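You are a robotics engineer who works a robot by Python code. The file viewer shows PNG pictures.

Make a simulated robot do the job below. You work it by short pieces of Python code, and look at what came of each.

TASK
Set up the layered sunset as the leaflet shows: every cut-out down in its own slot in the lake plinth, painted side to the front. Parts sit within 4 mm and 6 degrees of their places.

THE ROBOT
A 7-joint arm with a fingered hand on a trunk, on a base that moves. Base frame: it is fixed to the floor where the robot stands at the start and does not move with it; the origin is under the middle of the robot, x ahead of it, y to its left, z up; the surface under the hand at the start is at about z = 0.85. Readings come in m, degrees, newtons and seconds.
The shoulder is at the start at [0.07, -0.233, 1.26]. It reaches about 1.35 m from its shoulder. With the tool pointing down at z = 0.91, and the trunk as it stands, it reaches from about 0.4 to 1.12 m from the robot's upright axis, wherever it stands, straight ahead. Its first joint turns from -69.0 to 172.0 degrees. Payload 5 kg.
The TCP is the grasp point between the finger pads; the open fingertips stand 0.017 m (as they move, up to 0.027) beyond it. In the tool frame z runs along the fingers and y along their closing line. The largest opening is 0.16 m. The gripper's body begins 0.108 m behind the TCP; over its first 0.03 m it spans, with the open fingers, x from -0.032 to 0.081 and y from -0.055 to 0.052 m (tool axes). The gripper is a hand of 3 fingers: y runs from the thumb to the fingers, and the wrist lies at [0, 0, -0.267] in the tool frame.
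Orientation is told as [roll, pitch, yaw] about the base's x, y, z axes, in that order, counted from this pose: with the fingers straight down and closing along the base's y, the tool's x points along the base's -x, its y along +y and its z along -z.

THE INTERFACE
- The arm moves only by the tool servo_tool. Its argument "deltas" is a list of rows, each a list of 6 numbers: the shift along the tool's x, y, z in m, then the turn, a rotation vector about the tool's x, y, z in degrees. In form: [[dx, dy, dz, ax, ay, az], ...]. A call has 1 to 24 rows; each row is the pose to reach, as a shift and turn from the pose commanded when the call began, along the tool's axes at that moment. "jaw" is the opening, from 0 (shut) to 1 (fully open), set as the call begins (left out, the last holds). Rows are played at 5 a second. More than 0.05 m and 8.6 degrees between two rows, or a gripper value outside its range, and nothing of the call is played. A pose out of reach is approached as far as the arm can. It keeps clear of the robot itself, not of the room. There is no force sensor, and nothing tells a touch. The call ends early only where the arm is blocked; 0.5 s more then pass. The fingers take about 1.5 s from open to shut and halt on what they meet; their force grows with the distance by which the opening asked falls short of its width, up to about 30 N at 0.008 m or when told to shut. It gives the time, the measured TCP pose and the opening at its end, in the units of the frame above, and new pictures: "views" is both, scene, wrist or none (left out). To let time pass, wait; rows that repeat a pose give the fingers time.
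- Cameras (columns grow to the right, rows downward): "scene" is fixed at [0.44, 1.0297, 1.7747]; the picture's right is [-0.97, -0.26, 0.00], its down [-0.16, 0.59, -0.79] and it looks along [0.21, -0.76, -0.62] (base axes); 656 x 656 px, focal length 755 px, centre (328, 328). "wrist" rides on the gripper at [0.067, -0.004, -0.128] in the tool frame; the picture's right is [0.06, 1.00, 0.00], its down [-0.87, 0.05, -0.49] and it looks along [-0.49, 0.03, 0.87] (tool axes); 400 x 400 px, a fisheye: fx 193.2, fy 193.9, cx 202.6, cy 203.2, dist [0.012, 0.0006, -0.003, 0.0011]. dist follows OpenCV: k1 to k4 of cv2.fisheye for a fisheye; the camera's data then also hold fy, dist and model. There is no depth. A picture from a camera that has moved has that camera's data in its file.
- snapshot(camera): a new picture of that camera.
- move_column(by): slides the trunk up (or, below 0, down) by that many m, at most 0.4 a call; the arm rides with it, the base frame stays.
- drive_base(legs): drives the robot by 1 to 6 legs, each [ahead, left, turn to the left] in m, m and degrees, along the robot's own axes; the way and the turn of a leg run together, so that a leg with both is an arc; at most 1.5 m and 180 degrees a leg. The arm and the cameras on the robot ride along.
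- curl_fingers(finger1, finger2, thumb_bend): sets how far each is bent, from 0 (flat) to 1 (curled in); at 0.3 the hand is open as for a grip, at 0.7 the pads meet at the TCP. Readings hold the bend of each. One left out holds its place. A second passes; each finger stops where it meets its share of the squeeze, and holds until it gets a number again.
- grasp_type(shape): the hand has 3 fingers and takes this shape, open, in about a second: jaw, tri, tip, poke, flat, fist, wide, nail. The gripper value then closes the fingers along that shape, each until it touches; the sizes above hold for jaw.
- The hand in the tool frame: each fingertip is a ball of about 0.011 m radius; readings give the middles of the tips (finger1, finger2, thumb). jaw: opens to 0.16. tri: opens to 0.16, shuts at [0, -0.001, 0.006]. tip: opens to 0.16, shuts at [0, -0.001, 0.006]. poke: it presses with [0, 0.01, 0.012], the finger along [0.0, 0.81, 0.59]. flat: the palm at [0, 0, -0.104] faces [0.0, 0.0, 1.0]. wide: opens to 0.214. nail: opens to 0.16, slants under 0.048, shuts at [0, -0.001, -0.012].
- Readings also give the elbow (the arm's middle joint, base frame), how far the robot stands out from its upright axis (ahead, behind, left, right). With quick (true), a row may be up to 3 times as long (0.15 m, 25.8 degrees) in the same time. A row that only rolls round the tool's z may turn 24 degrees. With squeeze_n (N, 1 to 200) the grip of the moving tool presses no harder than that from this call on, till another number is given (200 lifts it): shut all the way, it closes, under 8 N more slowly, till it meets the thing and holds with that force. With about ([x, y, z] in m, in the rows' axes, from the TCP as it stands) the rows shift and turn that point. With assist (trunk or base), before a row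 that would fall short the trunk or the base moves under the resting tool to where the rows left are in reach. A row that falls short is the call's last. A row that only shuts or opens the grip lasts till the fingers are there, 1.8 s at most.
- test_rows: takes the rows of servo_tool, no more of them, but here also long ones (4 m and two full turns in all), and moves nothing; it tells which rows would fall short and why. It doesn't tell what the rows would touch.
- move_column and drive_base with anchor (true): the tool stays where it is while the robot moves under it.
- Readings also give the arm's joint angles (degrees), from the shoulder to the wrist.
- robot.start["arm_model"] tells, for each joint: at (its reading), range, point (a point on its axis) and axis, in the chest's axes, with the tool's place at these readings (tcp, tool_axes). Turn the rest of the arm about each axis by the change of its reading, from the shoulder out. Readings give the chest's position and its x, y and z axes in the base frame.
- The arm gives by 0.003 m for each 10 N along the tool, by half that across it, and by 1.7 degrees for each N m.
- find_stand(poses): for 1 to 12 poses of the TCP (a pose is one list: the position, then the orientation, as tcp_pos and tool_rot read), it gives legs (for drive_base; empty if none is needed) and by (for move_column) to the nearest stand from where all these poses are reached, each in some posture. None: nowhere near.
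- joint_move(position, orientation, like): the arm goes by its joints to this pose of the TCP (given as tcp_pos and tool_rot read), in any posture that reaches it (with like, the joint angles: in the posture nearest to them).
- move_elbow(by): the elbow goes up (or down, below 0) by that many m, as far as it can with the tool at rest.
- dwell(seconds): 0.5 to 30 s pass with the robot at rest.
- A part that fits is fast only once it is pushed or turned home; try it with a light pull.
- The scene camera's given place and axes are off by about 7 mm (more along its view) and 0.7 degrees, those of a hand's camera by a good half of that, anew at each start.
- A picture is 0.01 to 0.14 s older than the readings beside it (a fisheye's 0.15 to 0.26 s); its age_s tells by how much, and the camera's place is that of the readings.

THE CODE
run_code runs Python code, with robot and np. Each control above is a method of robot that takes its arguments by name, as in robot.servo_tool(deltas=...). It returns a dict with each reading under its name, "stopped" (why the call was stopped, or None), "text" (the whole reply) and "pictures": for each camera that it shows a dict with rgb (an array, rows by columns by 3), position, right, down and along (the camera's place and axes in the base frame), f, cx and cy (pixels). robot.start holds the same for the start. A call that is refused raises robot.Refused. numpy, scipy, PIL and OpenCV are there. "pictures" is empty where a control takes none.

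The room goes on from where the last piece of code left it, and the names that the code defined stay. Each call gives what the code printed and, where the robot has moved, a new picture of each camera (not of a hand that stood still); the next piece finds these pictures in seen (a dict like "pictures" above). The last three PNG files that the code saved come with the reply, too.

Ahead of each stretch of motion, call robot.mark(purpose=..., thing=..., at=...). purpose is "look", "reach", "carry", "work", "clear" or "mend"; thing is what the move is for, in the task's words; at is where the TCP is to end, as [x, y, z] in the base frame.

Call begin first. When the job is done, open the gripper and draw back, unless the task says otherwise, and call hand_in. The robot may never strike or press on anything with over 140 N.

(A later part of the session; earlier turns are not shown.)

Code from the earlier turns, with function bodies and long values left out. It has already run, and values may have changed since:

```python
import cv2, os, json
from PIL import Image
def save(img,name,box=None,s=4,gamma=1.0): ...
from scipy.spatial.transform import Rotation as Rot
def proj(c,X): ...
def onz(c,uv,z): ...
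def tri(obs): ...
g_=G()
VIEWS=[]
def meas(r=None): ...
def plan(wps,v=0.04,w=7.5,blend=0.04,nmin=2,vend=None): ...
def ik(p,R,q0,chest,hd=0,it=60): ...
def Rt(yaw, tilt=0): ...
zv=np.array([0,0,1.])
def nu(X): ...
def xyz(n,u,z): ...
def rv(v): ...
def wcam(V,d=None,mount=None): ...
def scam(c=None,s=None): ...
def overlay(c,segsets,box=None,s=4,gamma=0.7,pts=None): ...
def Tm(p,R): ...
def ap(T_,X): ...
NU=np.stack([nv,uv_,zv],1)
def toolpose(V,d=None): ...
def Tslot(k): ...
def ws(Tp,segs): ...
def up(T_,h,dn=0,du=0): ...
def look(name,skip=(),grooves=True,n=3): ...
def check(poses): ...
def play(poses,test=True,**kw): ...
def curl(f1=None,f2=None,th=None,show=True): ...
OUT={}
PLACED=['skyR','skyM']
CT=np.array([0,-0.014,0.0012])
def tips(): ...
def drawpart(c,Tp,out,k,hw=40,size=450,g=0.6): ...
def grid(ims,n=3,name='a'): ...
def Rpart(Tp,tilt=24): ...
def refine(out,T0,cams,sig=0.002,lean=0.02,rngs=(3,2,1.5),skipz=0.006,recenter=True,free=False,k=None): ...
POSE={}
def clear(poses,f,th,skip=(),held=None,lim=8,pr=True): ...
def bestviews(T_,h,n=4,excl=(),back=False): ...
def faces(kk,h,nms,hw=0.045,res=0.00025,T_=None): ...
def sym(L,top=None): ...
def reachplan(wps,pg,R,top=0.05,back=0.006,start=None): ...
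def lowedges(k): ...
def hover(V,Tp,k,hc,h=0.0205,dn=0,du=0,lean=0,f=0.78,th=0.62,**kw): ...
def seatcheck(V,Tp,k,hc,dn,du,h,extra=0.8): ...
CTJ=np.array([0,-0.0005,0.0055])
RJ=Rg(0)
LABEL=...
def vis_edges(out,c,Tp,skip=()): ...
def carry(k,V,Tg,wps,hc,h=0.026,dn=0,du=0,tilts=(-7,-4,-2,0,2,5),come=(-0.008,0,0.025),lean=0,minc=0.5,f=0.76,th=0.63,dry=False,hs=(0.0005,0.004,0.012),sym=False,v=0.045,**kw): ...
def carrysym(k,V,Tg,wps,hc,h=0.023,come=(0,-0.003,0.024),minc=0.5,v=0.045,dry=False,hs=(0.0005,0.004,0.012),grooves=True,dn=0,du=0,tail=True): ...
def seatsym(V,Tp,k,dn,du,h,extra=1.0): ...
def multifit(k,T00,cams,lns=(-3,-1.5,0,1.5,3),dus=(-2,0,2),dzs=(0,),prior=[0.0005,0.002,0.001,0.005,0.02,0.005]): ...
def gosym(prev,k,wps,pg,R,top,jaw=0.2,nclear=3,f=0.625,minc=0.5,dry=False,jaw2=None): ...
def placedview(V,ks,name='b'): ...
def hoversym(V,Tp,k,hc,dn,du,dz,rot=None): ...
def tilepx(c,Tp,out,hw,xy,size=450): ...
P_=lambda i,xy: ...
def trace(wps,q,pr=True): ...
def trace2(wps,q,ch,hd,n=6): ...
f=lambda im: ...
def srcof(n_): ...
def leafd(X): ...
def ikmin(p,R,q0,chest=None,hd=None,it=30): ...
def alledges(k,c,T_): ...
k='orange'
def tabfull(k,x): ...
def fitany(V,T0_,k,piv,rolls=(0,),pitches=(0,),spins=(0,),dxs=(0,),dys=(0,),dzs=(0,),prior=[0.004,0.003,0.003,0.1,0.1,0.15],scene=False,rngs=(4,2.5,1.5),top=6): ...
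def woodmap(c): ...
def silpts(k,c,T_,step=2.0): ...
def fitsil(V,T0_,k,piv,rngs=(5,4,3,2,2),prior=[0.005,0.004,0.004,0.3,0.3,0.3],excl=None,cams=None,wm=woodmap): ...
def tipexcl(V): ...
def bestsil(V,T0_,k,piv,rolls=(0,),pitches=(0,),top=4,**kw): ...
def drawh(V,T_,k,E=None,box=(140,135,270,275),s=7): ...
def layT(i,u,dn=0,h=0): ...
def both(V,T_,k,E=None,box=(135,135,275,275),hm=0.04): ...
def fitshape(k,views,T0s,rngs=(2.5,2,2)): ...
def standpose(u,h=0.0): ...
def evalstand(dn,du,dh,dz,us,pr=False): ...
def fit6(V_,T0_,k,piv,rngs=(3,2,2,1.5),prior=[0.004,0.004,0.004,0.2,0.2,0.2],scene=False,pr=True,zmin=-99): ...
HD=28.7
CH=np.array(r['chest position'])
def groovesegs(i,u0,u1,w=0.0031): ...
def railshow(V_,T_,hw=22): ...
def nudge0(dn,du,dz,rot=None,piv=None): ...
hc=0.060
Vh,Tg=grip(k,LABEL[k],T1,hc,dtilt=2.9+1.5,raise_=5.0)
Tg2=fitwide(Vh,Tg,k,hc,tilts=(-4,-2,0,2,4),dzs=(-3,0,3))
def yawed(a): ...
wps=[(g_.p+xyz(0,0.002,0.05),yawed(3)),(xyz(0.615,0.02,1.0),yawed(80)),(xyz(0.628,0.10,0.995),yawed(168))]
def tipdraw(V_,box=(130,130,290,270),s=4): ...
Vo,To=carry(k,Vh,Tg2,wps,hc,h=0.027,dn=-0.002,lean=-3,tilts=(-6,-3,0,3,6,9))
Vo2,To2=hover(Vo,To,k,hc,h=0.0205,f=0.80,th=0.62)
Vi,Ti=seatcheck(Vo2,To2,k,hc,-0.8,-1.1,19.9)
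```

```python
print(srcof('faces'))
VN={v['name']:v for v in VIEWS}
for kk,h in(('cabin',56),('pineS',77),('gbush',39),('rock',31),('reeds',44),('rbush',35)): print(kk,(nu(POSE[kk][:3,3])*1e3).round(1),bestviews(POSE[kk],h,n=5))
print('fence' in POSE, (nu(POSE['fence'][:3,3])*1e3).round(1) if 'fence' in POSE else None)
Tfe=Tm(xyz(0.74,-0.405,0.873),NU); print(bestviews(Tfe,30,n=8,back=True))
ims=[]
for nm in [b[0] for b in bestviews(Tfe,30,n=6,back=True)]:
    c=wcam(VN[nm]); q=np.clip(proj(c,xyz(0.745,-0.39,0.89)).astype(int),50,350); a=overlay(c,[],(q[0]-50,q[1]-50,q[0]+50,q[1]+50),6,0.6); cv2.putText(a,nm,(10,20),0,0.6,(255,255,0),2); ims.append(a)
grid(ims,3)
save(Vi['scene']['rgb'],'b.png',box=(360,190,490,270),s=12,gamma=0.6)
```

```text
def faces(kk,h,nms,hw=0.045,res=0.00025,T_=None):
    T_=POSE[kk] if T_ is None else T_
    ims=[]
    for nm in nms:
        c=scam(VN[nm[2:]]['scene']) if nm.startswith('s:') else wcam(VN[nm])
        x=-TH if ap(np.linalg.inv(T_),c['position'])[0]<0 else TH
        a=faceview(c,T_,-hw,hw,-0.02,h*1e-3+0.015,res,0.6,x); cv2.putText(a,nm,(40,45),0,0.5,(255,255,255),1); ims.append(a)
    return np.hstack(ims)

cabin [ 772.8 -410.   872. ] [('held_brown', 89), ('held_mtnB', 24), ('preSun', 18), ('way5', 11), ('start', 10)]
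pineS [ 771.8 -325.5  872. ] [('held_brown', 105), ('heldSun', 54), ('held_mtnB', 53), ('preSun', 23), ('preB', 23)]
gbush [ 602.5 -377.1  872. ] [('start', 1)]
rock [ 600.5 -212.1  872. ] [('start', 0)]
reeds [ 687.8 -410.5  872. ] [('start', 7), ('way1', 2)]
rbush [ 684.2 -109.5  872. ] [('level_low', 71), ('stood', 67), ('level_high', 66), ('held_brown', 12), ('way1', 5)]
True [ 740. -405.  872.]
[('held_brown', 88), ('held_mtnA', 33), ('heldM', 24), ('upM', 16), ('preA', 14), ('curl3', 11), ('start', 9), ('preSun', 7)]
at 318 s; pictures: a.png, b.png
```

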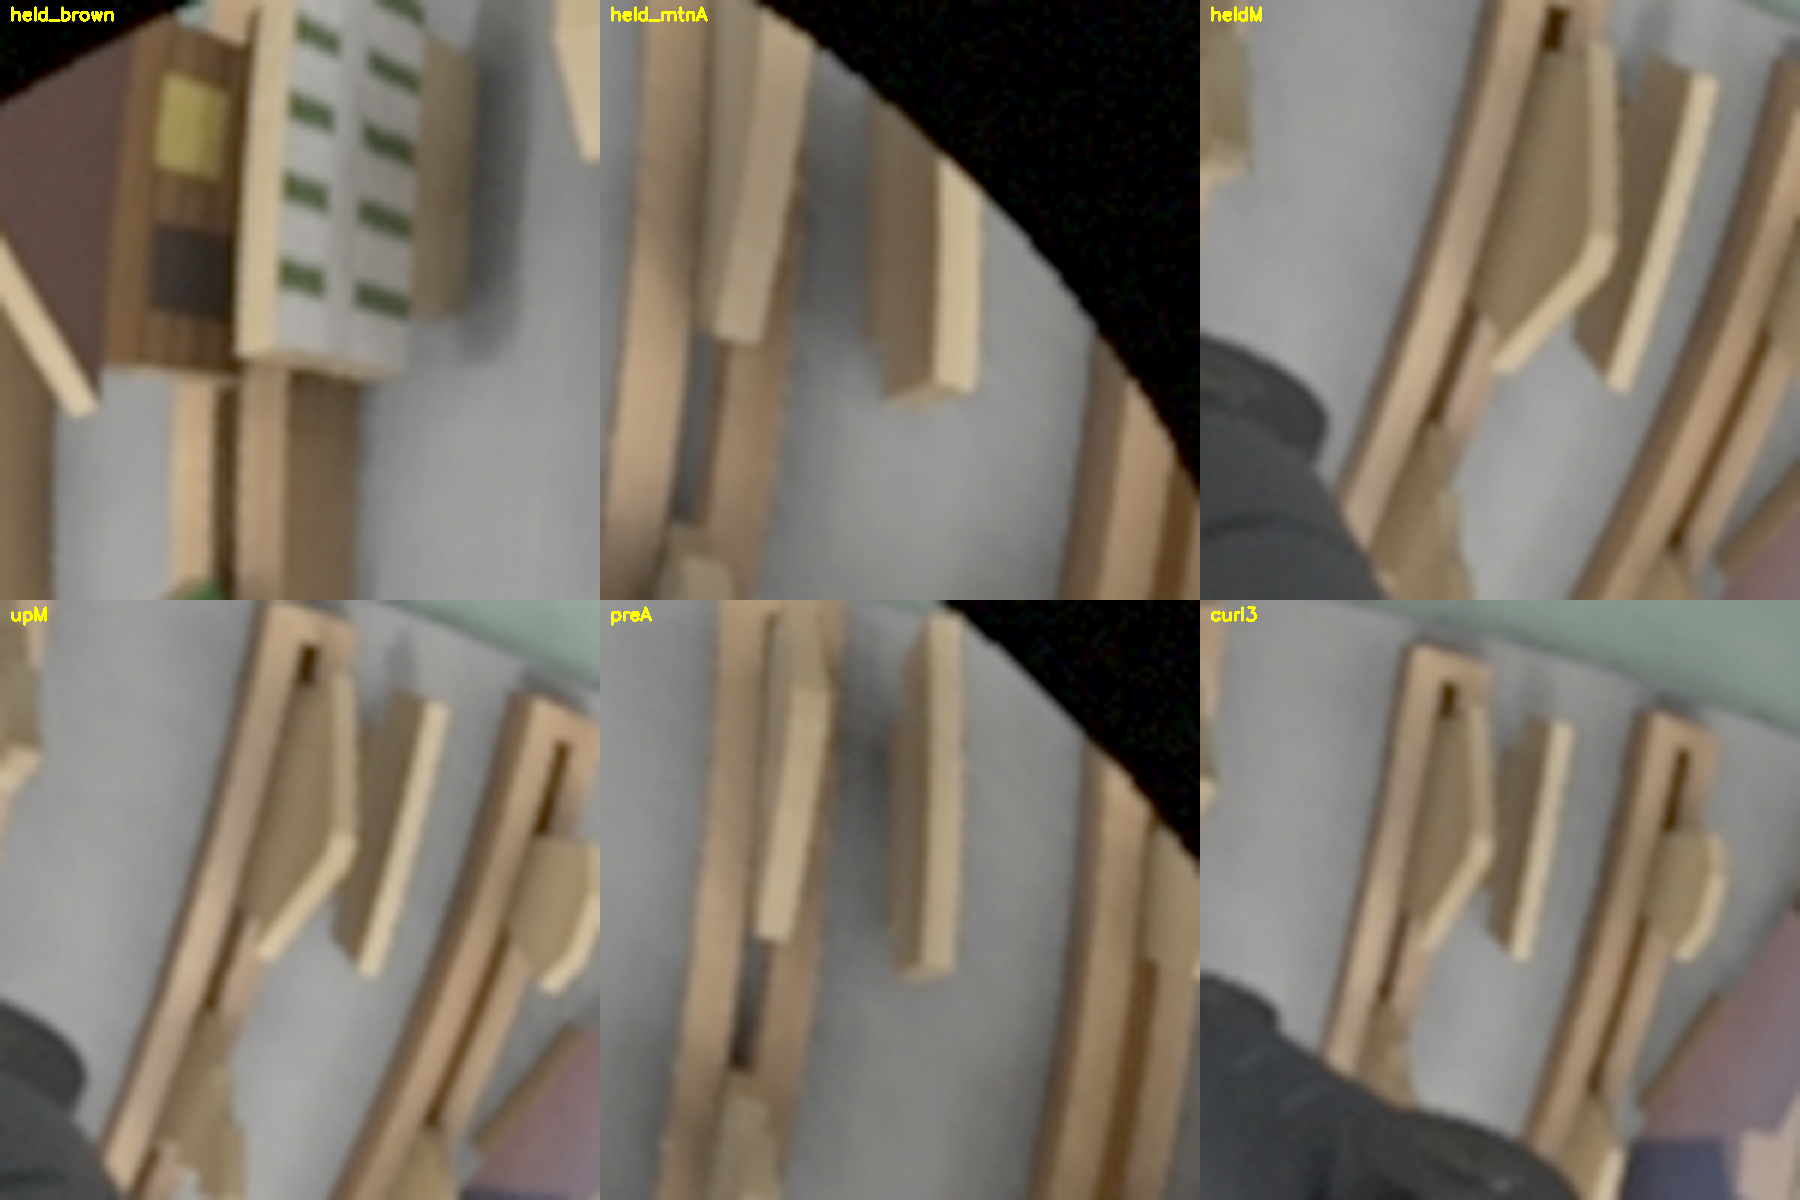

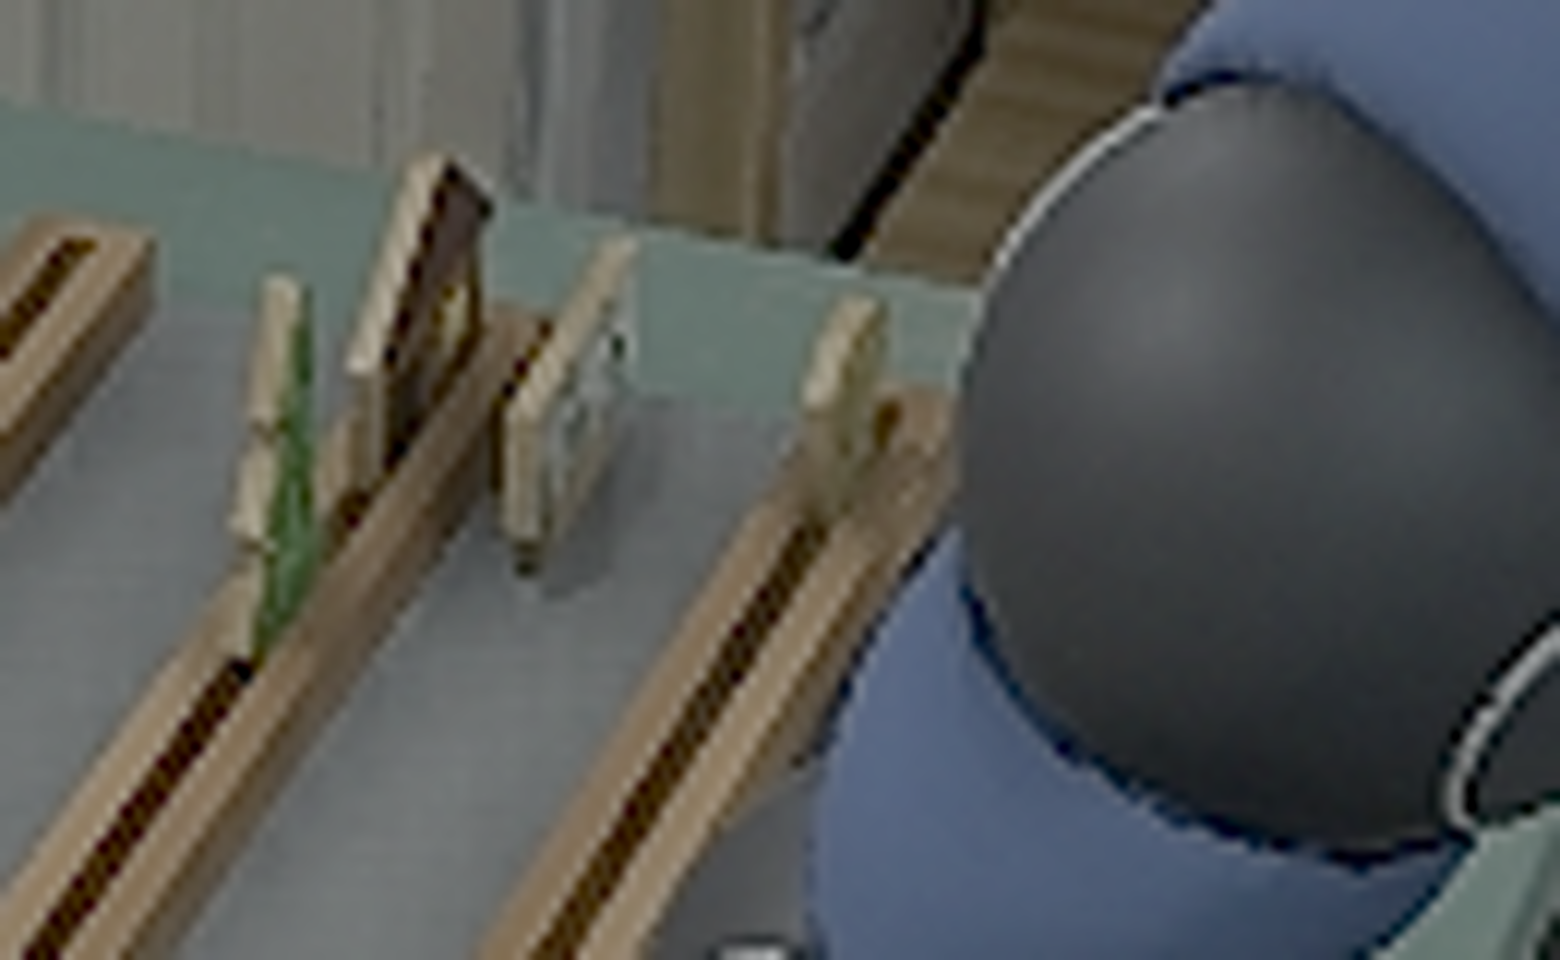

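```python
def tp(nm,xy):
    c=wcam(VN[nm]); q=np.clip(proj(c,xyz(0.745,-0.39,0.89)).astype(int),50,350); return (c,q-50+(np.array(xy)+.5)/6-.5)
LB,e1=tri([tp('held_brown',(237,355)),tp('heldM',(407,385)),tp('upM',(355,372)),tp('curl3',(310,357)),tp('preA',(321,366)),tp('held_mtnA',(335,385))])
LF,e2=tri([tp('held_brown',(270,358)),tp('heldM',(428,390)),tp('upM',(378,377)),tp('curl3',(329,361)),tp('preA',(353,368)),tp('held_mtnA',(374,392))])
print(nu(LB)*1e3,e1);print(nu(LF)*1e3,e2)
zt=(LB[2]+LF[2])/2
for nm,xy in(('heldM',(504,75)),('upM',(436,105)),('curl3',(362,122))): c,q=tp(nm,xy); print(nm,nu(onz(c,q,zt))*1e3)
```

```text
[ 743.24580844 -376.0520333   902.75322046] [array([ 0.5, -1. ]), array([-0.4,  0.3]), array([ 0.2, -0. ]), array([-0.2,  0.3]), array([ 0. , -0.2]), array([-0.1, -0.1])]
[ 737.05726555 -376.51653967  903.00343527] [array([ 0.5, -3.4]), array([-0.2,  0.5]), array([-0.3,  0. ]), array([-0.3,  0.2]), array([-0.1,  0.7]), array([0.2, 0.6])]
heldM [ 745.2370259  -448.09857212  902.87832786]
upM [ 744.55330382 -447.425182    902.87832786]
curl3 [ 744.758299   -449.01347925  902.87832786]
at 318 s; pictures: none, as the robot has not moved
```

```python
A_,B_=xyz(0.7402,-0.3763,0.9029),xyz(0.7448,-0.448,0.9029); yv=(A_-B_)/np.linalg.norm(A_-B_)
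Tfe=Tm((A_+B_)/2-0.030*zv,np.c_[np.cross(yv,zv),yv,zv]); OUT['fence']=[(36,0),(36,30),(-36,30),(-36,0)]
cams=[(wcam(VN[n]),0.4) for n in('held_brown','held_mtnA','heldM','upM','preA','curl3')]+[(scam(VN['laid']['scene']),0.4)]
o,Tfe2=refine(OUT['fence'],Tfe,cams,free=True,k='fence'); 
ims=[drawpart(c,Tfe2,o,'fence',45 if c.get('model') else 25,450) for c,s in cams[:3]+cams[-1:]]
camsC=[(wcam(VN[n]),0.4) for n in('held_brown','held_mtnA','heldM','upM','preA','curl3','held_mtnB')]+[(scam(VN['laid']['scene']),0.4)]
Tc0=up(POSE['cabin'],0.0025)
ims+=[drawpart(c,Tc0,OUT['cabin'],'cabin',45 if c.get('model') else 25,450) for c,s in camsC[:3]+camsC[-1:]]
grid(ims,4)
Image.fromarray(np.hstack([faces('cabin',60,['held_brown'],T_=Tc0,res=0.0002),faces('pineS',80,['held_brown','heldSun','held_mtnB'],T_=up(POSE['pineS'],0.0025),res=0.0002)[100:]])).save('b.png')
```

```text
outline [[36.1, 0.0], [36.3, 30.1], [-35.9, 29.8], [-35.9, 0.0]] pose (array([-0.25, -0.69,  0.  ]), array([ 0.  , -0.05, -0.59])) med 0.3 [57, 38, 89, 89, 74, 92, 95]
at 318 s; pictures: a.png, b.png
```

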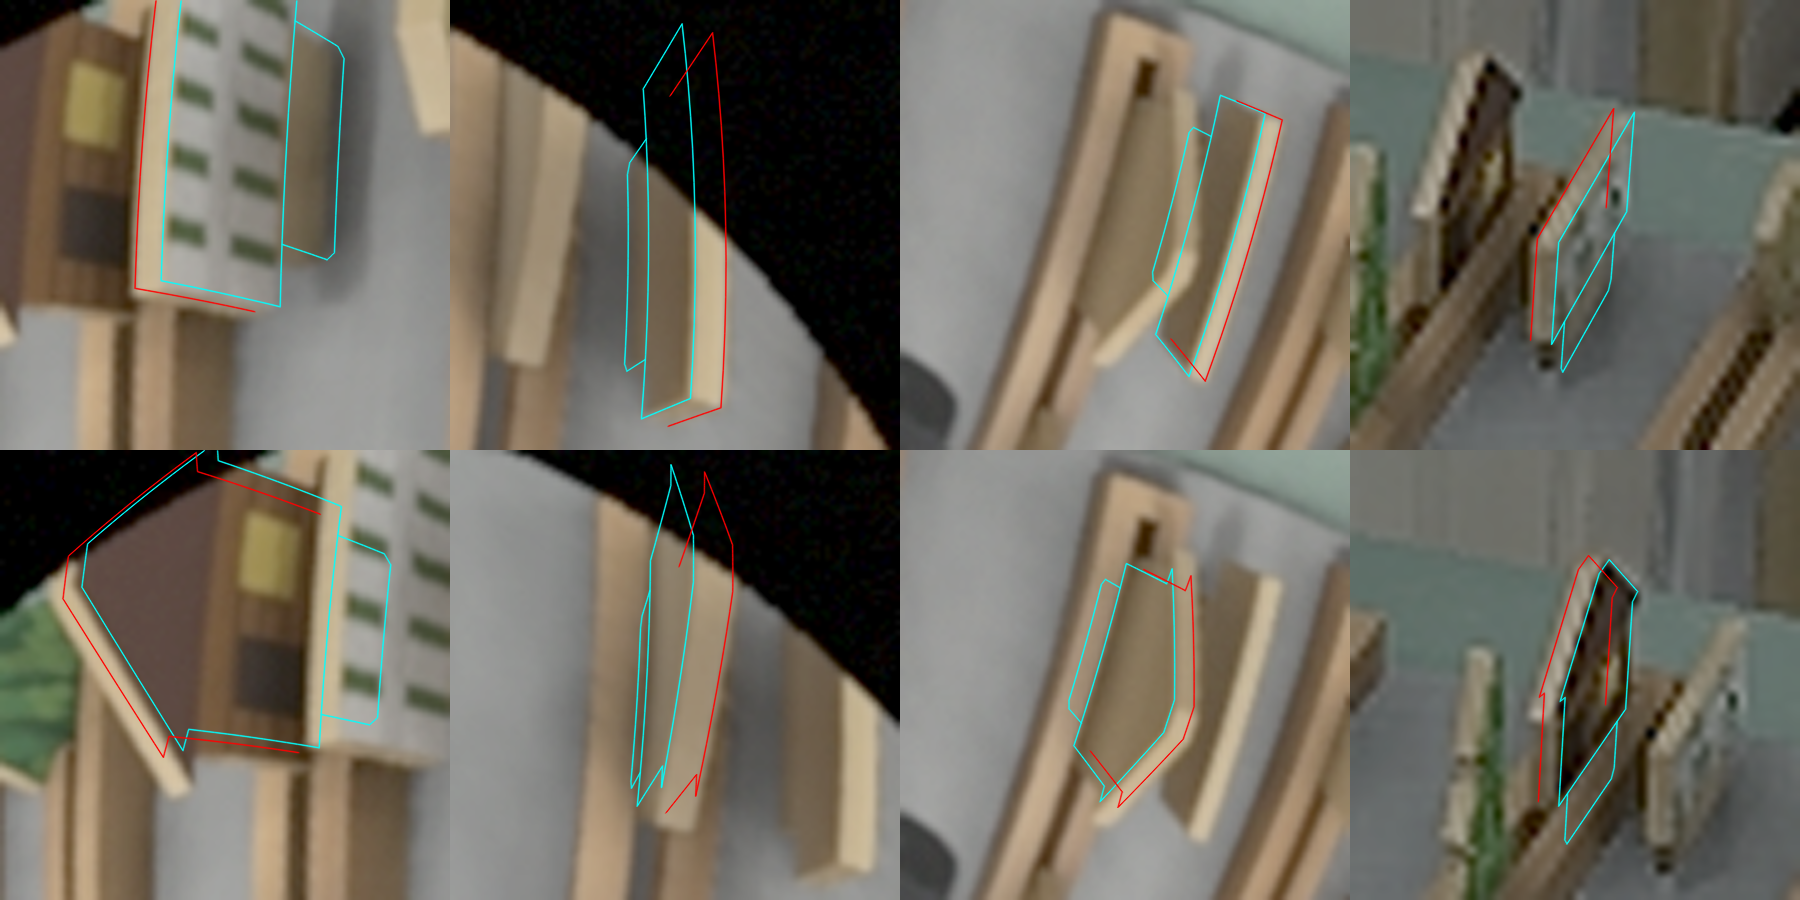

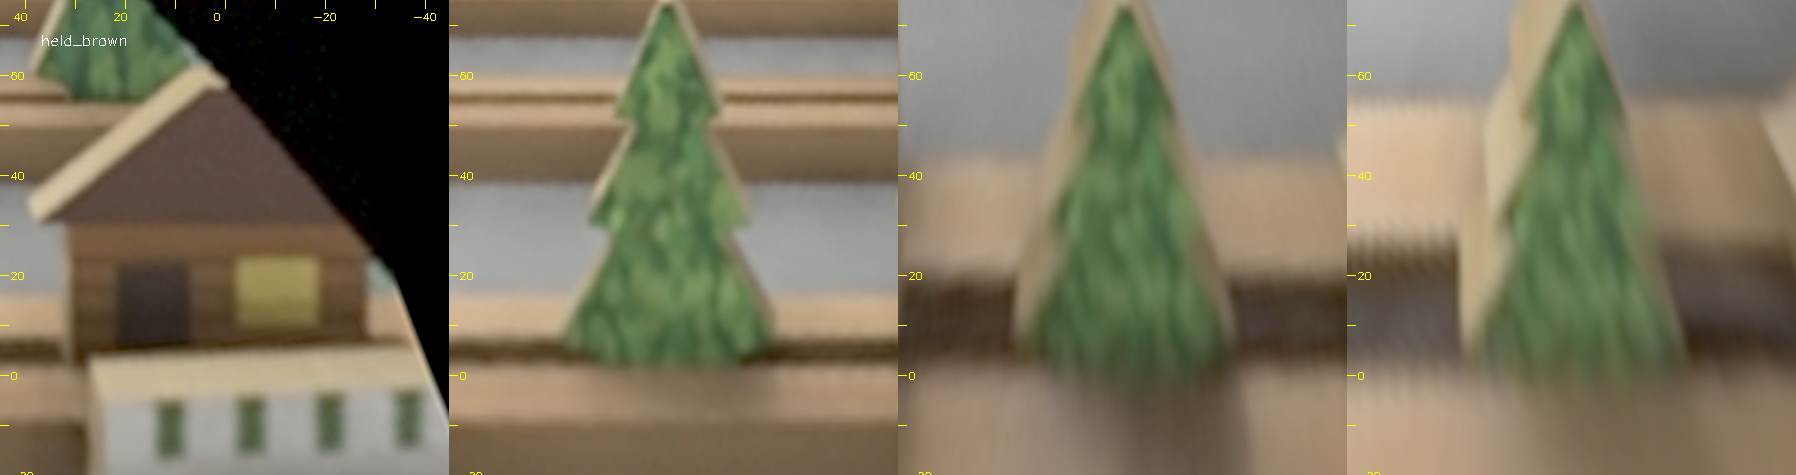

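```python
OUT['fence']=[(36,0),(36,30),(-36,30),(-36,0)]; POSE['fence']=Tfe2
o,Tc1=refine(sym([(29.5,0),(29.5,29.5),(36.5,30.5),(2.5,57)]),up(Tc0,0,0,0.0008),camsC,sig=0.0015)
camsP=[(wcam(VN[n]),0.4) for n in('held_brown','heldSun','held_mtnB','heldM','preB')]+[(scam(VN['laid']['scene']),0.4)]
oP,Tp1=refine(sym([(13,0),(13,3),(21.5,7),(11,30),(15.8,30.5),(7,51),(10.3,51.5),(1,75)]),up(POSE['pineS'],0.0025,0,0.001),camsP,sig=0.001,recenter=False)
ims=[drawpart(c,Tc1,o,'cabin',50 if c.get('model') else 25,450) for c,s in camsC[:3]+camsC[-1:]]+[drawpart(c,Tp1,oP,'pineS',60 if c.get('model') else 25,450) for c,s in camsP[:3]+camsP[-1:]]
grid(ims,4); print(nu(Tc1[:3,3])*1e3,nu(Tp1[:3,3])*1e3,nu(Tfe2[:3,3])*1e3)
print([ (v['name'],(nu(v['p'])*1e3).round(0).tolist()) for v in VIEWS if v['name'] in('at_pineM','at_boat','atBrown','at_birch','at_pineT')]); print(np.round(nu(RJ.T),2))
```

```text
outline [[29.9, 0.0], [34.1, 28.7], [37.2, 30.9], [3.1, 58.3], [-2.9, 58.4], [-36.2, 31.4], [-31.4, 30.3], [-29.9, 0.0]] pose (array([-0.04, -0.12, -0.  ]), array([ 0.  , -0.13, -0.24])) med 0.34 [39, 36, 79, 80, 69, 80, 36, 72]
outline [[13.0, 0.0], [13.0, 3.0], [22.3, 7.5], [9.0, 28.5], [16.6, 30.6], [5.7, 50.6], [10.7, 51.9], [0.6, 75.2], [-2.0, 75.9], [-12.1, 52.6], [-6.9, 51.3], [-17.7, 31.1], [-11.1, 29.7], [-22.9, 7.8], [-13.0, 3.0], [-13.0, 0.0]] pose (array([-0.42, -0.  ,  0.  ]), array([-0.  ,  0.03,  0.16])) med 0.72 [53, 91, 76, 49, 69, 78]
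[ 772.78025306 -409.32113609  874.53671224] [ 771.3691095  -324.50587037  874.53671284] [ 742.29752609 -412.85036823  872.9       ]
[('atBrown', [671.0, -276.0, 897.0]), ('at_pineM', [860.0, -417.0, 930.0]), ('at_boat', [899.0, -116.0, 904.0])]
[[-0. -1.  0.]
 [-1.  0.  0.]
 [ 0.  0. -1.]]
at 318 s; pictures: a.png
```

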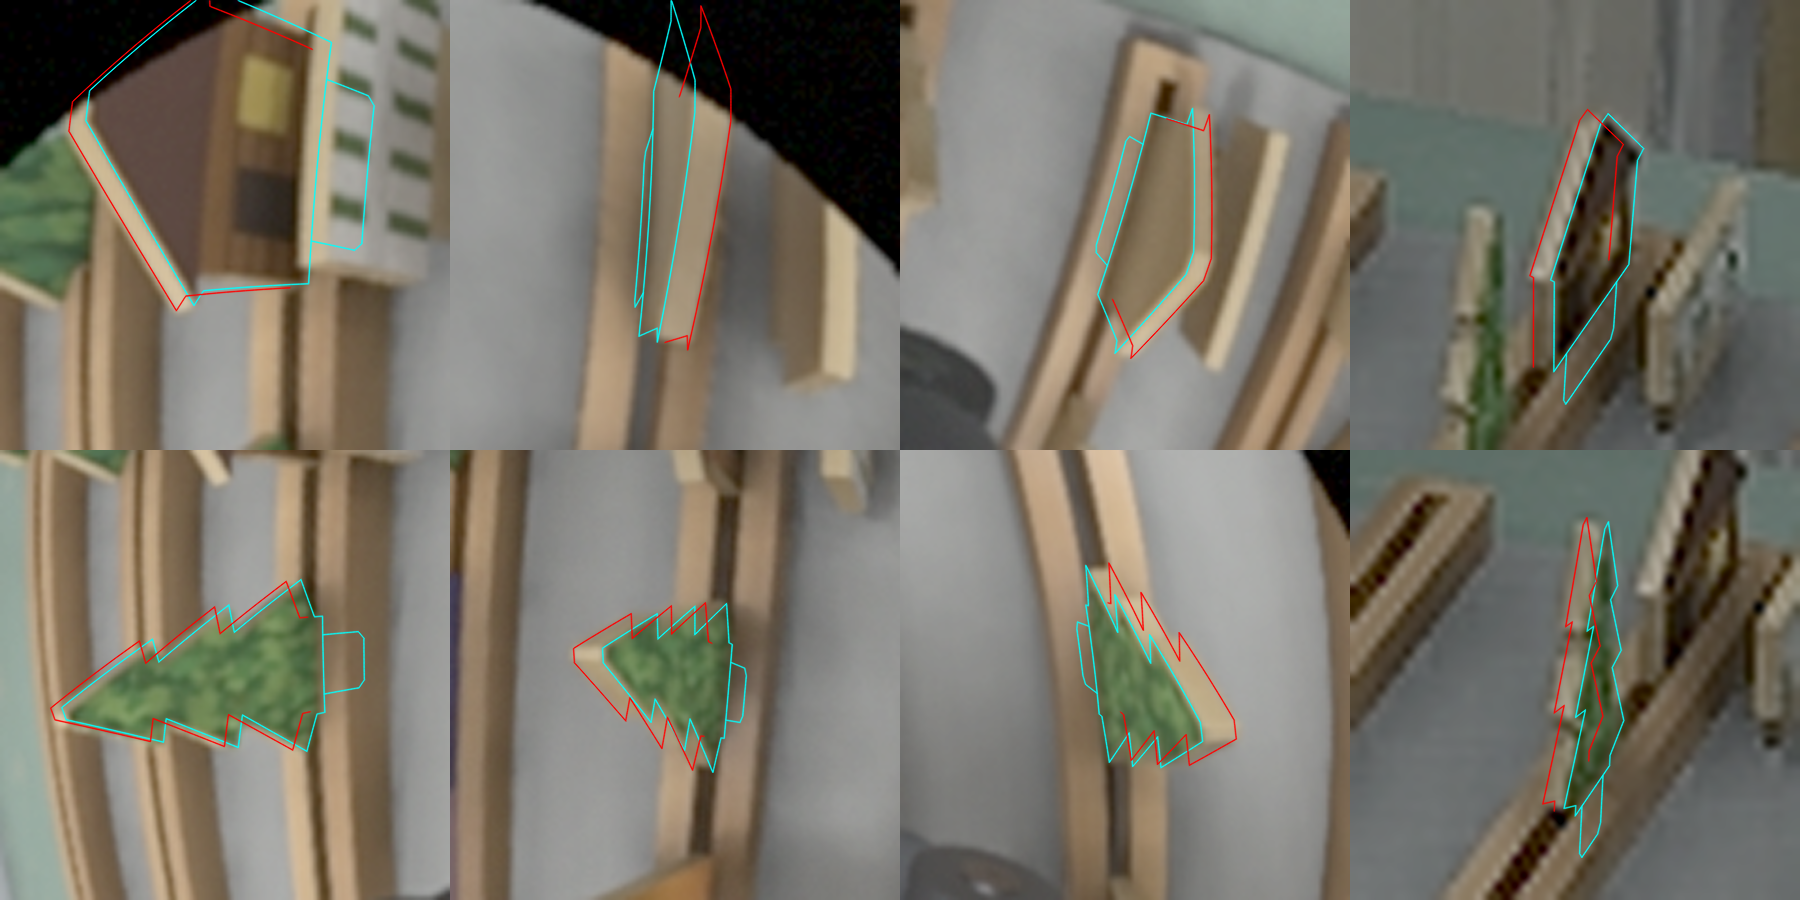

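```python
OUT['cabin']=sym([(30,0),(30.5,30),(36.7,31),(3,58.3)]); POSE['cabin']=Tc1
OUT['pineS']=sym([(13,0),(13,3),(22.5,7.6),(10.3,29.5),(17,30.8),(6.4,51),(11.3,52.2),(1.3,75.5)]); POSE['pineS']=up(Tp1,0,0,-0.0007)
for kk in('gbush','rock','reeds','rbush'): POSE[kk]=up(POSE[kk],0.0025)
print(LABEL)
ESET=xyz(0.0016,0.0,0.0005)
k='cabin'; hc=0.044
Rk=Rpart(POSE[k],0); pg=ap(POSE[k],[0,0,hc])-Rk@CTJ-ESET
PLACED.append('orange')
p0=g_.p.copy(); R=g_.R
ex=[(p0+xyz(0,-0.006,0.002),R),(p0+xyz(0,-0.026,0.010),R),(p0+xyz(0.002,-0.06,0.026),R)]
wps=[(xyz(0.70,-0.03,0.99),Rt(90,20)),(xyz(0.765,-0.33,1.0),Rt(90,2))]
def downplan(wps,pg,R,top,start=None):
    pl=reachplan(wps,pg,R,top=top,back=0,start=start)[:-4]; hs=[top-0.012]
    while hs[-1]>0.004: hs.append(max(hs[-1]-min(0.026,hs[-1]*0.62),0))
    return pl+[(pg+h*zv,R) for h in hs[1:]]+[(pg,R)]
pl=downplan(wps,pg,Rk,0.045,start=ex[-1])
print(len(pl),check((ex+pl)[1::2]+pl[-1:]))
clear([(p0,R)]+ex,0.74,0.58,lim=12); clear([ex[-1]]+pl[:4],0.64,0.64,lim=15); clear(pl,0.645,0.645,lim=15)
q=np.array(g_.last['joint angles'])
for p_,R_ in (ex+pl)[::4]+pl[-1:]:
    q,e,m,pts=ik(p_,R_,q,CH,HD,it=15); print((nu(p_)*1e3).round(0),q.round(0),round(e,4),(nu(pts[3:5])*1e3).round(0).tolist())
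```

```text
{'brown': 'brown hill', 'birch': 'birch', 'boat': 'sailing boat', 'pineT': 'tall pine', 'pineM': 'middle pine', 'pineS': 'small pine', 'cabin': 'cabin', 'orange': 'orange tree', 'gbush': 'green bush', 'rock': 'rock', 'reeds': 'reeds', 'fence': 'fence', 'rbush': 'red bush'}
19 (False, 'would fall short: row 8, 9, 10, 11, 12 (row 8: the arm is stretched; short by 0.023 m and 1.0 degrees; no clear posture reaches the last pose from here; it does with the base 0.0 m ahead and -0.2 to the left; it does with the tool turned by [-24.0, -18.0, 0.0] degrees about the base axes; with assist the robot looks for a place from which the rows are in reach)')
clear f0.74 th0.58 {'birch': (8.4, 'th distal', '12/18'), 'orange': (1.0, 'th middle', '0/18')}
clear f0.64 th0.64 {}
clear f0.65 th0.65 {'cabin': (6.8, 'th distal', '153/153'), 'fence': (5.0, 'f1 distal', '153/153')}
[647. 173. 931.] [  9. 121. -35. 119. -38.  -9. -31.] 0.0 [[203.0, -84.0, 1470.0], [474.0, 157.0, 1247.0]]
[666.  69. 967.] [ 19. 123. -43. 110. -41.   3. -41.] 0.0 [[157.0, -114.0, 1467.0], [499.0, 66.0, 1287.0]]
[714. -94. 992.] [ 11. 121. -43.  85. -47.  25. -57.] 0.0 [[194.0, -94.0, 1463.0], [595.0, -60.0, 1324.0]]
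[ 750. -262.  998.] [-19. 117. -37.  49. -48.  55. -74.] 0.0 [[310.0, -29.0, 1406.0], [695.0, -187.0, 1314.0]]
[ 771. -409.  970.] [-53. 106. -39.  14. -11.  84. -51.] 0.0625 [[336.0, -63.0, 1209.0], [650.0, -347.0, 1257.0]]
[ 771. -409.  925.] [-66. 103. -18.   7.   6.  85. -36.] 0.0417 [[352.0, -44.0, 1220.0], [679.0, -317.0, 1226.0]]
[ 771. -409.  924.] [-64. 104. -21.  11. -11.  82. -51.] 0.0641 [[343.0, -55.0, 1207.0], [661.0, -337.0, 1233.0]]
at 318 s; pictures: scene, wrist
```

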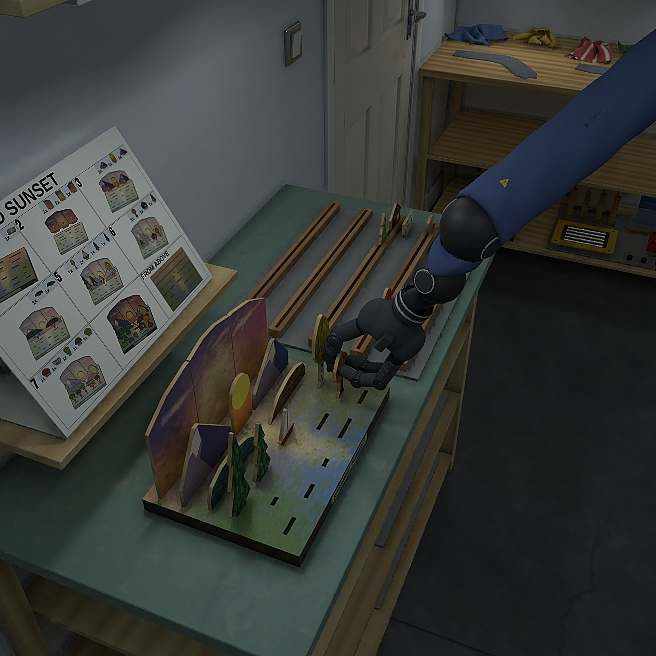

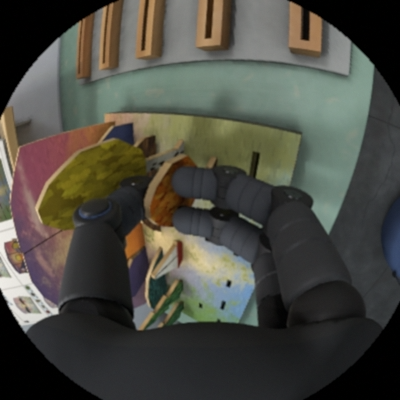

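```python
def mk(T_,hc_,tilt,dz=0):
    R_=Rpart(T_,tilt); return ap(T_,[0,0,hc_])-R_@(CT if tilt else CTJ)+dz*zv,R_
TK={'cab':mk(POSE['cabin'],0.044,0,0.07),'cab0':mk(POSE['cabin'],0.044,0),'reed':mk(POSE['reeds'],0.03,0,0.07),'fen':mk(POSE['fence'],0.022,20,0.05),'gb':mk(POSE['gbush'],0.022,0,0.07),
    'gbP':mk(Tslot('gbush'),0.022,0,0.06),'pSP':mk(Tslot('pineS'),0.031,32),'pSP2':mk(Tslot('pineS'),0.031,24,0.07),'fenP':mk(Tslot('fence'),0.022,33),'rbP':mk(Tslot('rbush'),0.022,33),'rb':mk(POSE['rbush'],0.022,24),'rock':mk(POSE['rock'],0.02,0)}
q0_=np.array(g_.last['joint angles']); B=np.array([-0.2091,0.5,0]); CH=np.array(g_.last['chest position'])
def ev(dn,du,dh,dz=0,pr=False):
    Q=rv(zv*np.radians(dh)); ch=B+xyz(dn,du,0)+Q@(CH-B)+dz*zv; o={}
    for nm,(p,R) in TK.items():
        q,e,m,pts=ik(p,R,[-10,120,-25,90,-45,25,-40],ch,HD+dh,it=30); o[nm]=int(round(m-1000*e))
        if pr: print(nm,q.round(0),round(e,4),(nu(pts[3])*1e3).round(0))
    return o
res=[]
for dn in(0.0,0.04,0.08):
    for du in(-0.06,-0.11,-0.16):
        for dh in(0,6):
            o=ev(dn,du,dh); res.append((min(o.values()),dn,du,dh,o))
res.sort(key=lambda r:-r[0])
for r_ in res[:8]: print(r_)
```

```text
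(13, 0.0, -0.11, 6, {'cab': 30, 'cab0': 31, 'reed': 30, 'fen': 29, 'gb': 22, 'gbP': 13, 'pSP': 18, 'pSP2': 17, 'fenP': 16, 'rbP': 16, 'rb': 23, 'rock': 22})
(12, 0.04, -0.06, 0, {'cab': 32, 'cab0': 28, 'reed': 30, 'fen': 31, 'gb': 23, 'gbP': 12, 'pSP': 16, 'pSP2': 16, 'fenP': 13, 'rbP': 13, 'rb': 25, 'rock': 23})
(11, 0.04, -0.06, 6, {'cab': 29, 'cab0': 30, 'reed': 30, 'fen': 28, 'gb': 21, 'gbP': 17, 'pSP': 19, 'pSP2': 20, 'fenP': 11, 'rbP': 12, 'rb': 20, 'rock': 20})
(11, 0.04, -0.11, 6, {'cab': 33, 'cab0': 36, 'reed': 27, 'fen': 26, 'gb': 19, 'gbP': 14, 'pSP': 17, 'pSP2': 17, 'fenP': 11, 'rbP': 11, 'rb': 21, 'rock': 20})
(11, 0.04, -0.16, 6, {'cab': 29, 'cab0': 33, 'reed': 24, 'fen': 24, 'gb': 17, 'gbP': 11, 'pSP': 13, 'pSP2': 14, 'fenP': 11, 'rbP': 11, 'rb': 22, 'rock': 20})
(10, 0.0, -0.16, 6, {'cab': 32, 'cab0': 35, 'reed': 27, 'fen': 27, 'gb': 20, 'gbP': 10, 'pSP': 14, 'pSP2': 14, 'fenP': 17, 'rbP': 16, 'rb': 25, 'rock': 22})
(9, 0.04, -0.11, 0, {'cab': 29, 'cab0': 33, 'reed': 27, 'fen': 29, 'gb': 21, 'gbP': 9, 'pSP': 12, 'pSP2': 12, 'fenP': 13, 'rbP': 13, 'rb': 26, 'rock': 23})
(8, 0.08, -0.06, 0, {'cab': 31, 'cab0': 35, 'reed': 27, 'fen': 28, 'gb': 20, 'gbP': 13, 'pSP': 15, 'pSP2': 16, 'fenP': 8, 'rbP': 9, 'rb': 22, 'rock': 21})
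at 318 s; pictures: none, as the robot has not moved
```

```python
p0=g_.p.copy(); R=g_.R
ex=[(p0+xyz(0.0005,-0.006,0.002),R),(p0+xyz(0.0005,-0.026,0.010),R),(p0+xyz(0.001,-0.058,0.027),R),(p0+xyz(0.002,-0.082,0.046),R),(p0+xyz(0.003,-0.092,0.055),R)]
print(check(ex)); clear([(p0,R)]+ex,0.735,0.575,lim=12)
robot.mark(purpose='clear',thing=LABEL['orange'],at=ex[-1][0].tolist())
curl(0.735,0.735,0.575)
play(ex); pa,Ra=meas(); ra=g_.last
V=look('left_orange',skip=PLACED); placedview(V,['orange','birch'])
```

```text
(True, 'every row is in reach')
clear f0.73 th0.57 {'birch': (7.7, 'th distal', '2/30'), 'orange': (1.6, 'th middle', '0/30')}
bend [0.76, 0.76, 0.6] tips [[15.7, -1.4, -3.7], [-14.9, -0.8, -4.7], [0.0, -35.0, 6.2]] w 0.0227 None
t 320.7 tcp [0.6557, -0.0037, 0.9851] [-30.4, -1.4, 82.6] err mm [0.3 0.6 1. ] [ 0.21  0.22 -0.05] w 0.0267 q [11.4, 132.7, -45.2, 116.3, -26.3, 1.2, -34.2]
  (frames: 12)
left_orange feat 69 slots 4 rms 0.76 | vs cmd: vis [ 1.3  4.5 -1.8] [ 0.01  0.23 -0.07] read [0.2 0.6 1. ] sd [0.25 0.19 0.28]
at 321 s; pictures: scene, wrist, b.png
```

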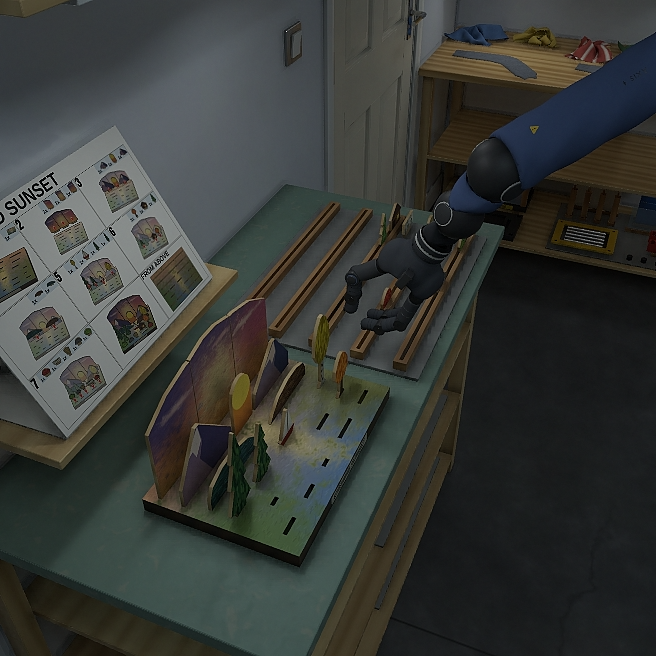

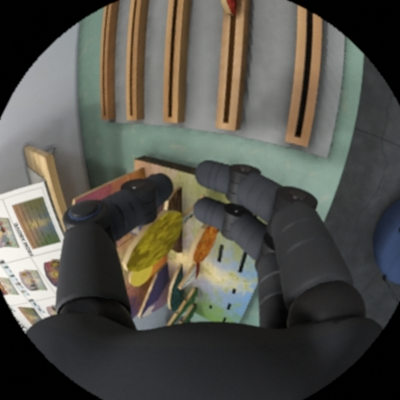

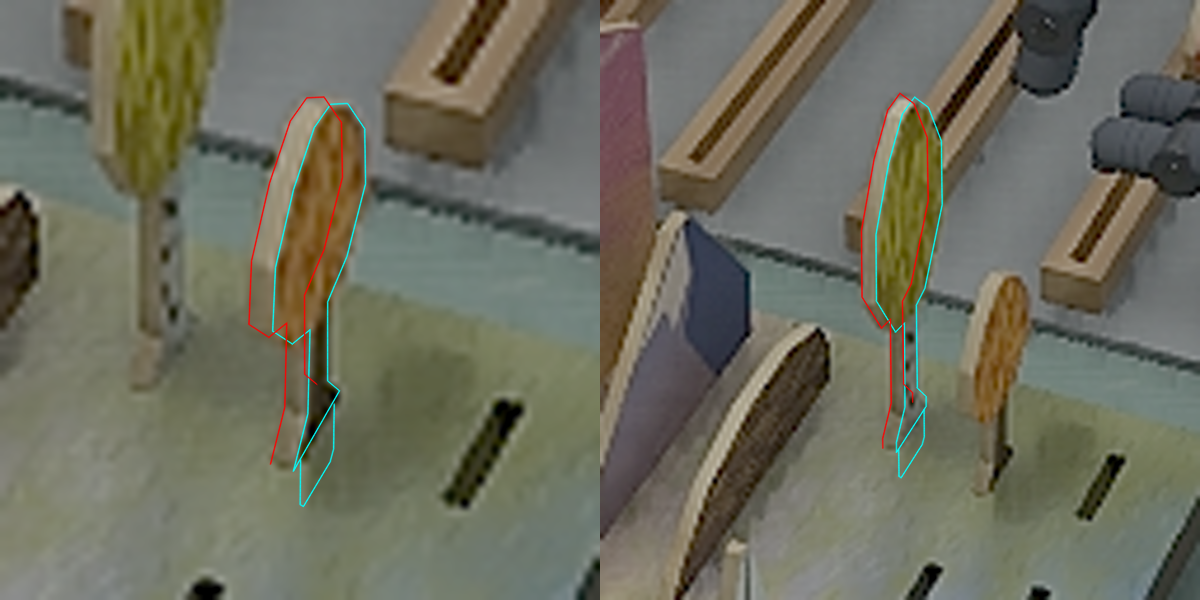

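```python
robot.mark(purpose='reach',thing=LABEL['cabin'],at=pg.tolist())
r=robot.drive_base(legs=[[-0.035,-0.086,2]]); g_.last=r; print(r['text'])
b0,b1=ra['robot x, y, heading'],r['robot x, y, heading']; Q=rv(zv*np.radians(b1[2]-b0[2]))
pn=np.r_[b1[:2],0]+Q@(g_.p-np.r_[b0[:2],0]); Rn=Q@g_.R; p,R=meas(r)
print('err after',(nu(p-pn)*1e3).round(1),Rot.from_matrix(R@Rn.T).as_rotvec(degrees=True).round(2),'err before',(nu(pa-g_.p)*1e3).round(1))
```

```text
clock: 321.8
tcp_pos: [0.6849, -0.0681, 0.9831]
tool_rot: [-30.5, -1.2, 84.5]
gripper_width: 0.0267
shape: fingers
bend: [0.73, 0.73, 0.6]
fingertips: [[0.015, 0.0037, 0.0017], [-0.0152, 0.0044, 0.0025], [0.0002, -0.0339, 0.0058]]
joint angles: [11.3, 132.9, -45.0, 116.6, -26.5, 1.0, -34.0]
elbow: [0.1654, -0.1482, 1.5513]
trunk travel left (down, up): [-0.582, 0.358]
robot x, y, heading: [-0.1942, 0.41, 30.6]
stands out: [0.56, 0.28, 0.28, 0.897]
chest position: [-0.1858, 0.3977, 1.1901]
chest axes: [[0.8616, 0.5076, -0.0004], [-0.5076, 0.8615, 0.0097], [0.0052, -0.0081, 1.0]]
err after [-0.5 -1.2 -1. ] [-0.01  0.14  0.05] err before [0.2 0.6 1. ]
at 322 s; pictures: scene, wrist
```

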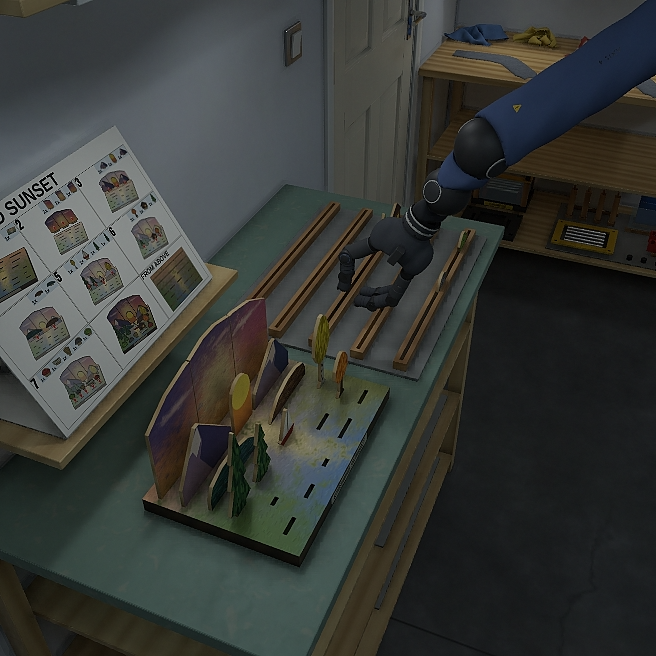

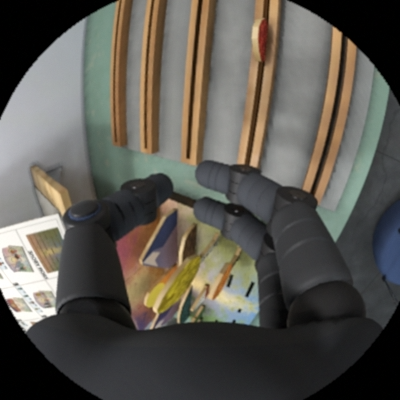

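```python
g_.p=pn+xyz(-0.0003,-0.0008,-0.0007); g_.R=Rn; CH=np.array(r['chest position']); HD=30.5
ESET=xyz(0.0013,0,0.0005); pg=ap(POSE[k],[0,0,hc])-Rk@CTJ-ESET
pl=plan([(xyz(0.765,-0.33,0.995),Rt(90,3)),(pg+0.062*zv,Rk),(pg+0.034*zv,Rk)],v=0.046,blend=0.02)+[(pg+0.030*zv,Rk)]
print(len(pl),check(pl)); clear([(g_.p,g_.R)]+pl,0.645,0.645,lim=15)
play(pl,jaw=0.14); tips()
V=look('pre_cabin',skip=PLACED)
Th=Tm(*toolpose(V)); print((ap(np.linalg.inv(POSE[k])@Th,V['tips'])*1e3).round(1))
w=wcam(V); Image.fromarray(overlay(w,[ws(POSE[k],vis_edges(OUT[k],w,POSE[k])),ws(POSE['fence'],vis_edges(OUT['fence'],w,POSE['fence'])),ws(POSE['reeds'],vis_edges(OUT['reeds'],w,POSE['reeds']))],(120,90,370,300),5,0.6)).save('a.png')
```

```text
13 (True, 'every row is in reach')
clear f0.65 th0.65 {'cabin': (12.7, 'th distal', '126/126')}
t 324.7 tcp [0.7062, -0.5126, 0.9548] [-0.1, 0.0, 82.4] err mm [-0.2  0.   1.3] [ 0.    0.03 -0.05] w 0.0222 q [-28.9, 114.4, -49.8, 39.7, -24.6, 69.4, -59.5]
bend [0.65, 0.64, 0.64] tips [[14.7, 21.1, 6.1], [-14.8, 21.7, 7.1], [0.0, -23.7, 4.8]]
  (frames: 12)
pre_cabin feat 108 slots 0 rms 0.49 | vs cmd: vis [ 0.1 -2.4  4.5] [-0.06  0.11 -0.18] read [-0.2 -0.   1.3] sd [0.28 0.2  0.29]
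[[-22.8 -17.   77.5]
 [-23.3  12.5  76.4]
 [ 22.1  -2.4  78.7]]
at 325 s; pictures: scene, wrist, a.png
```

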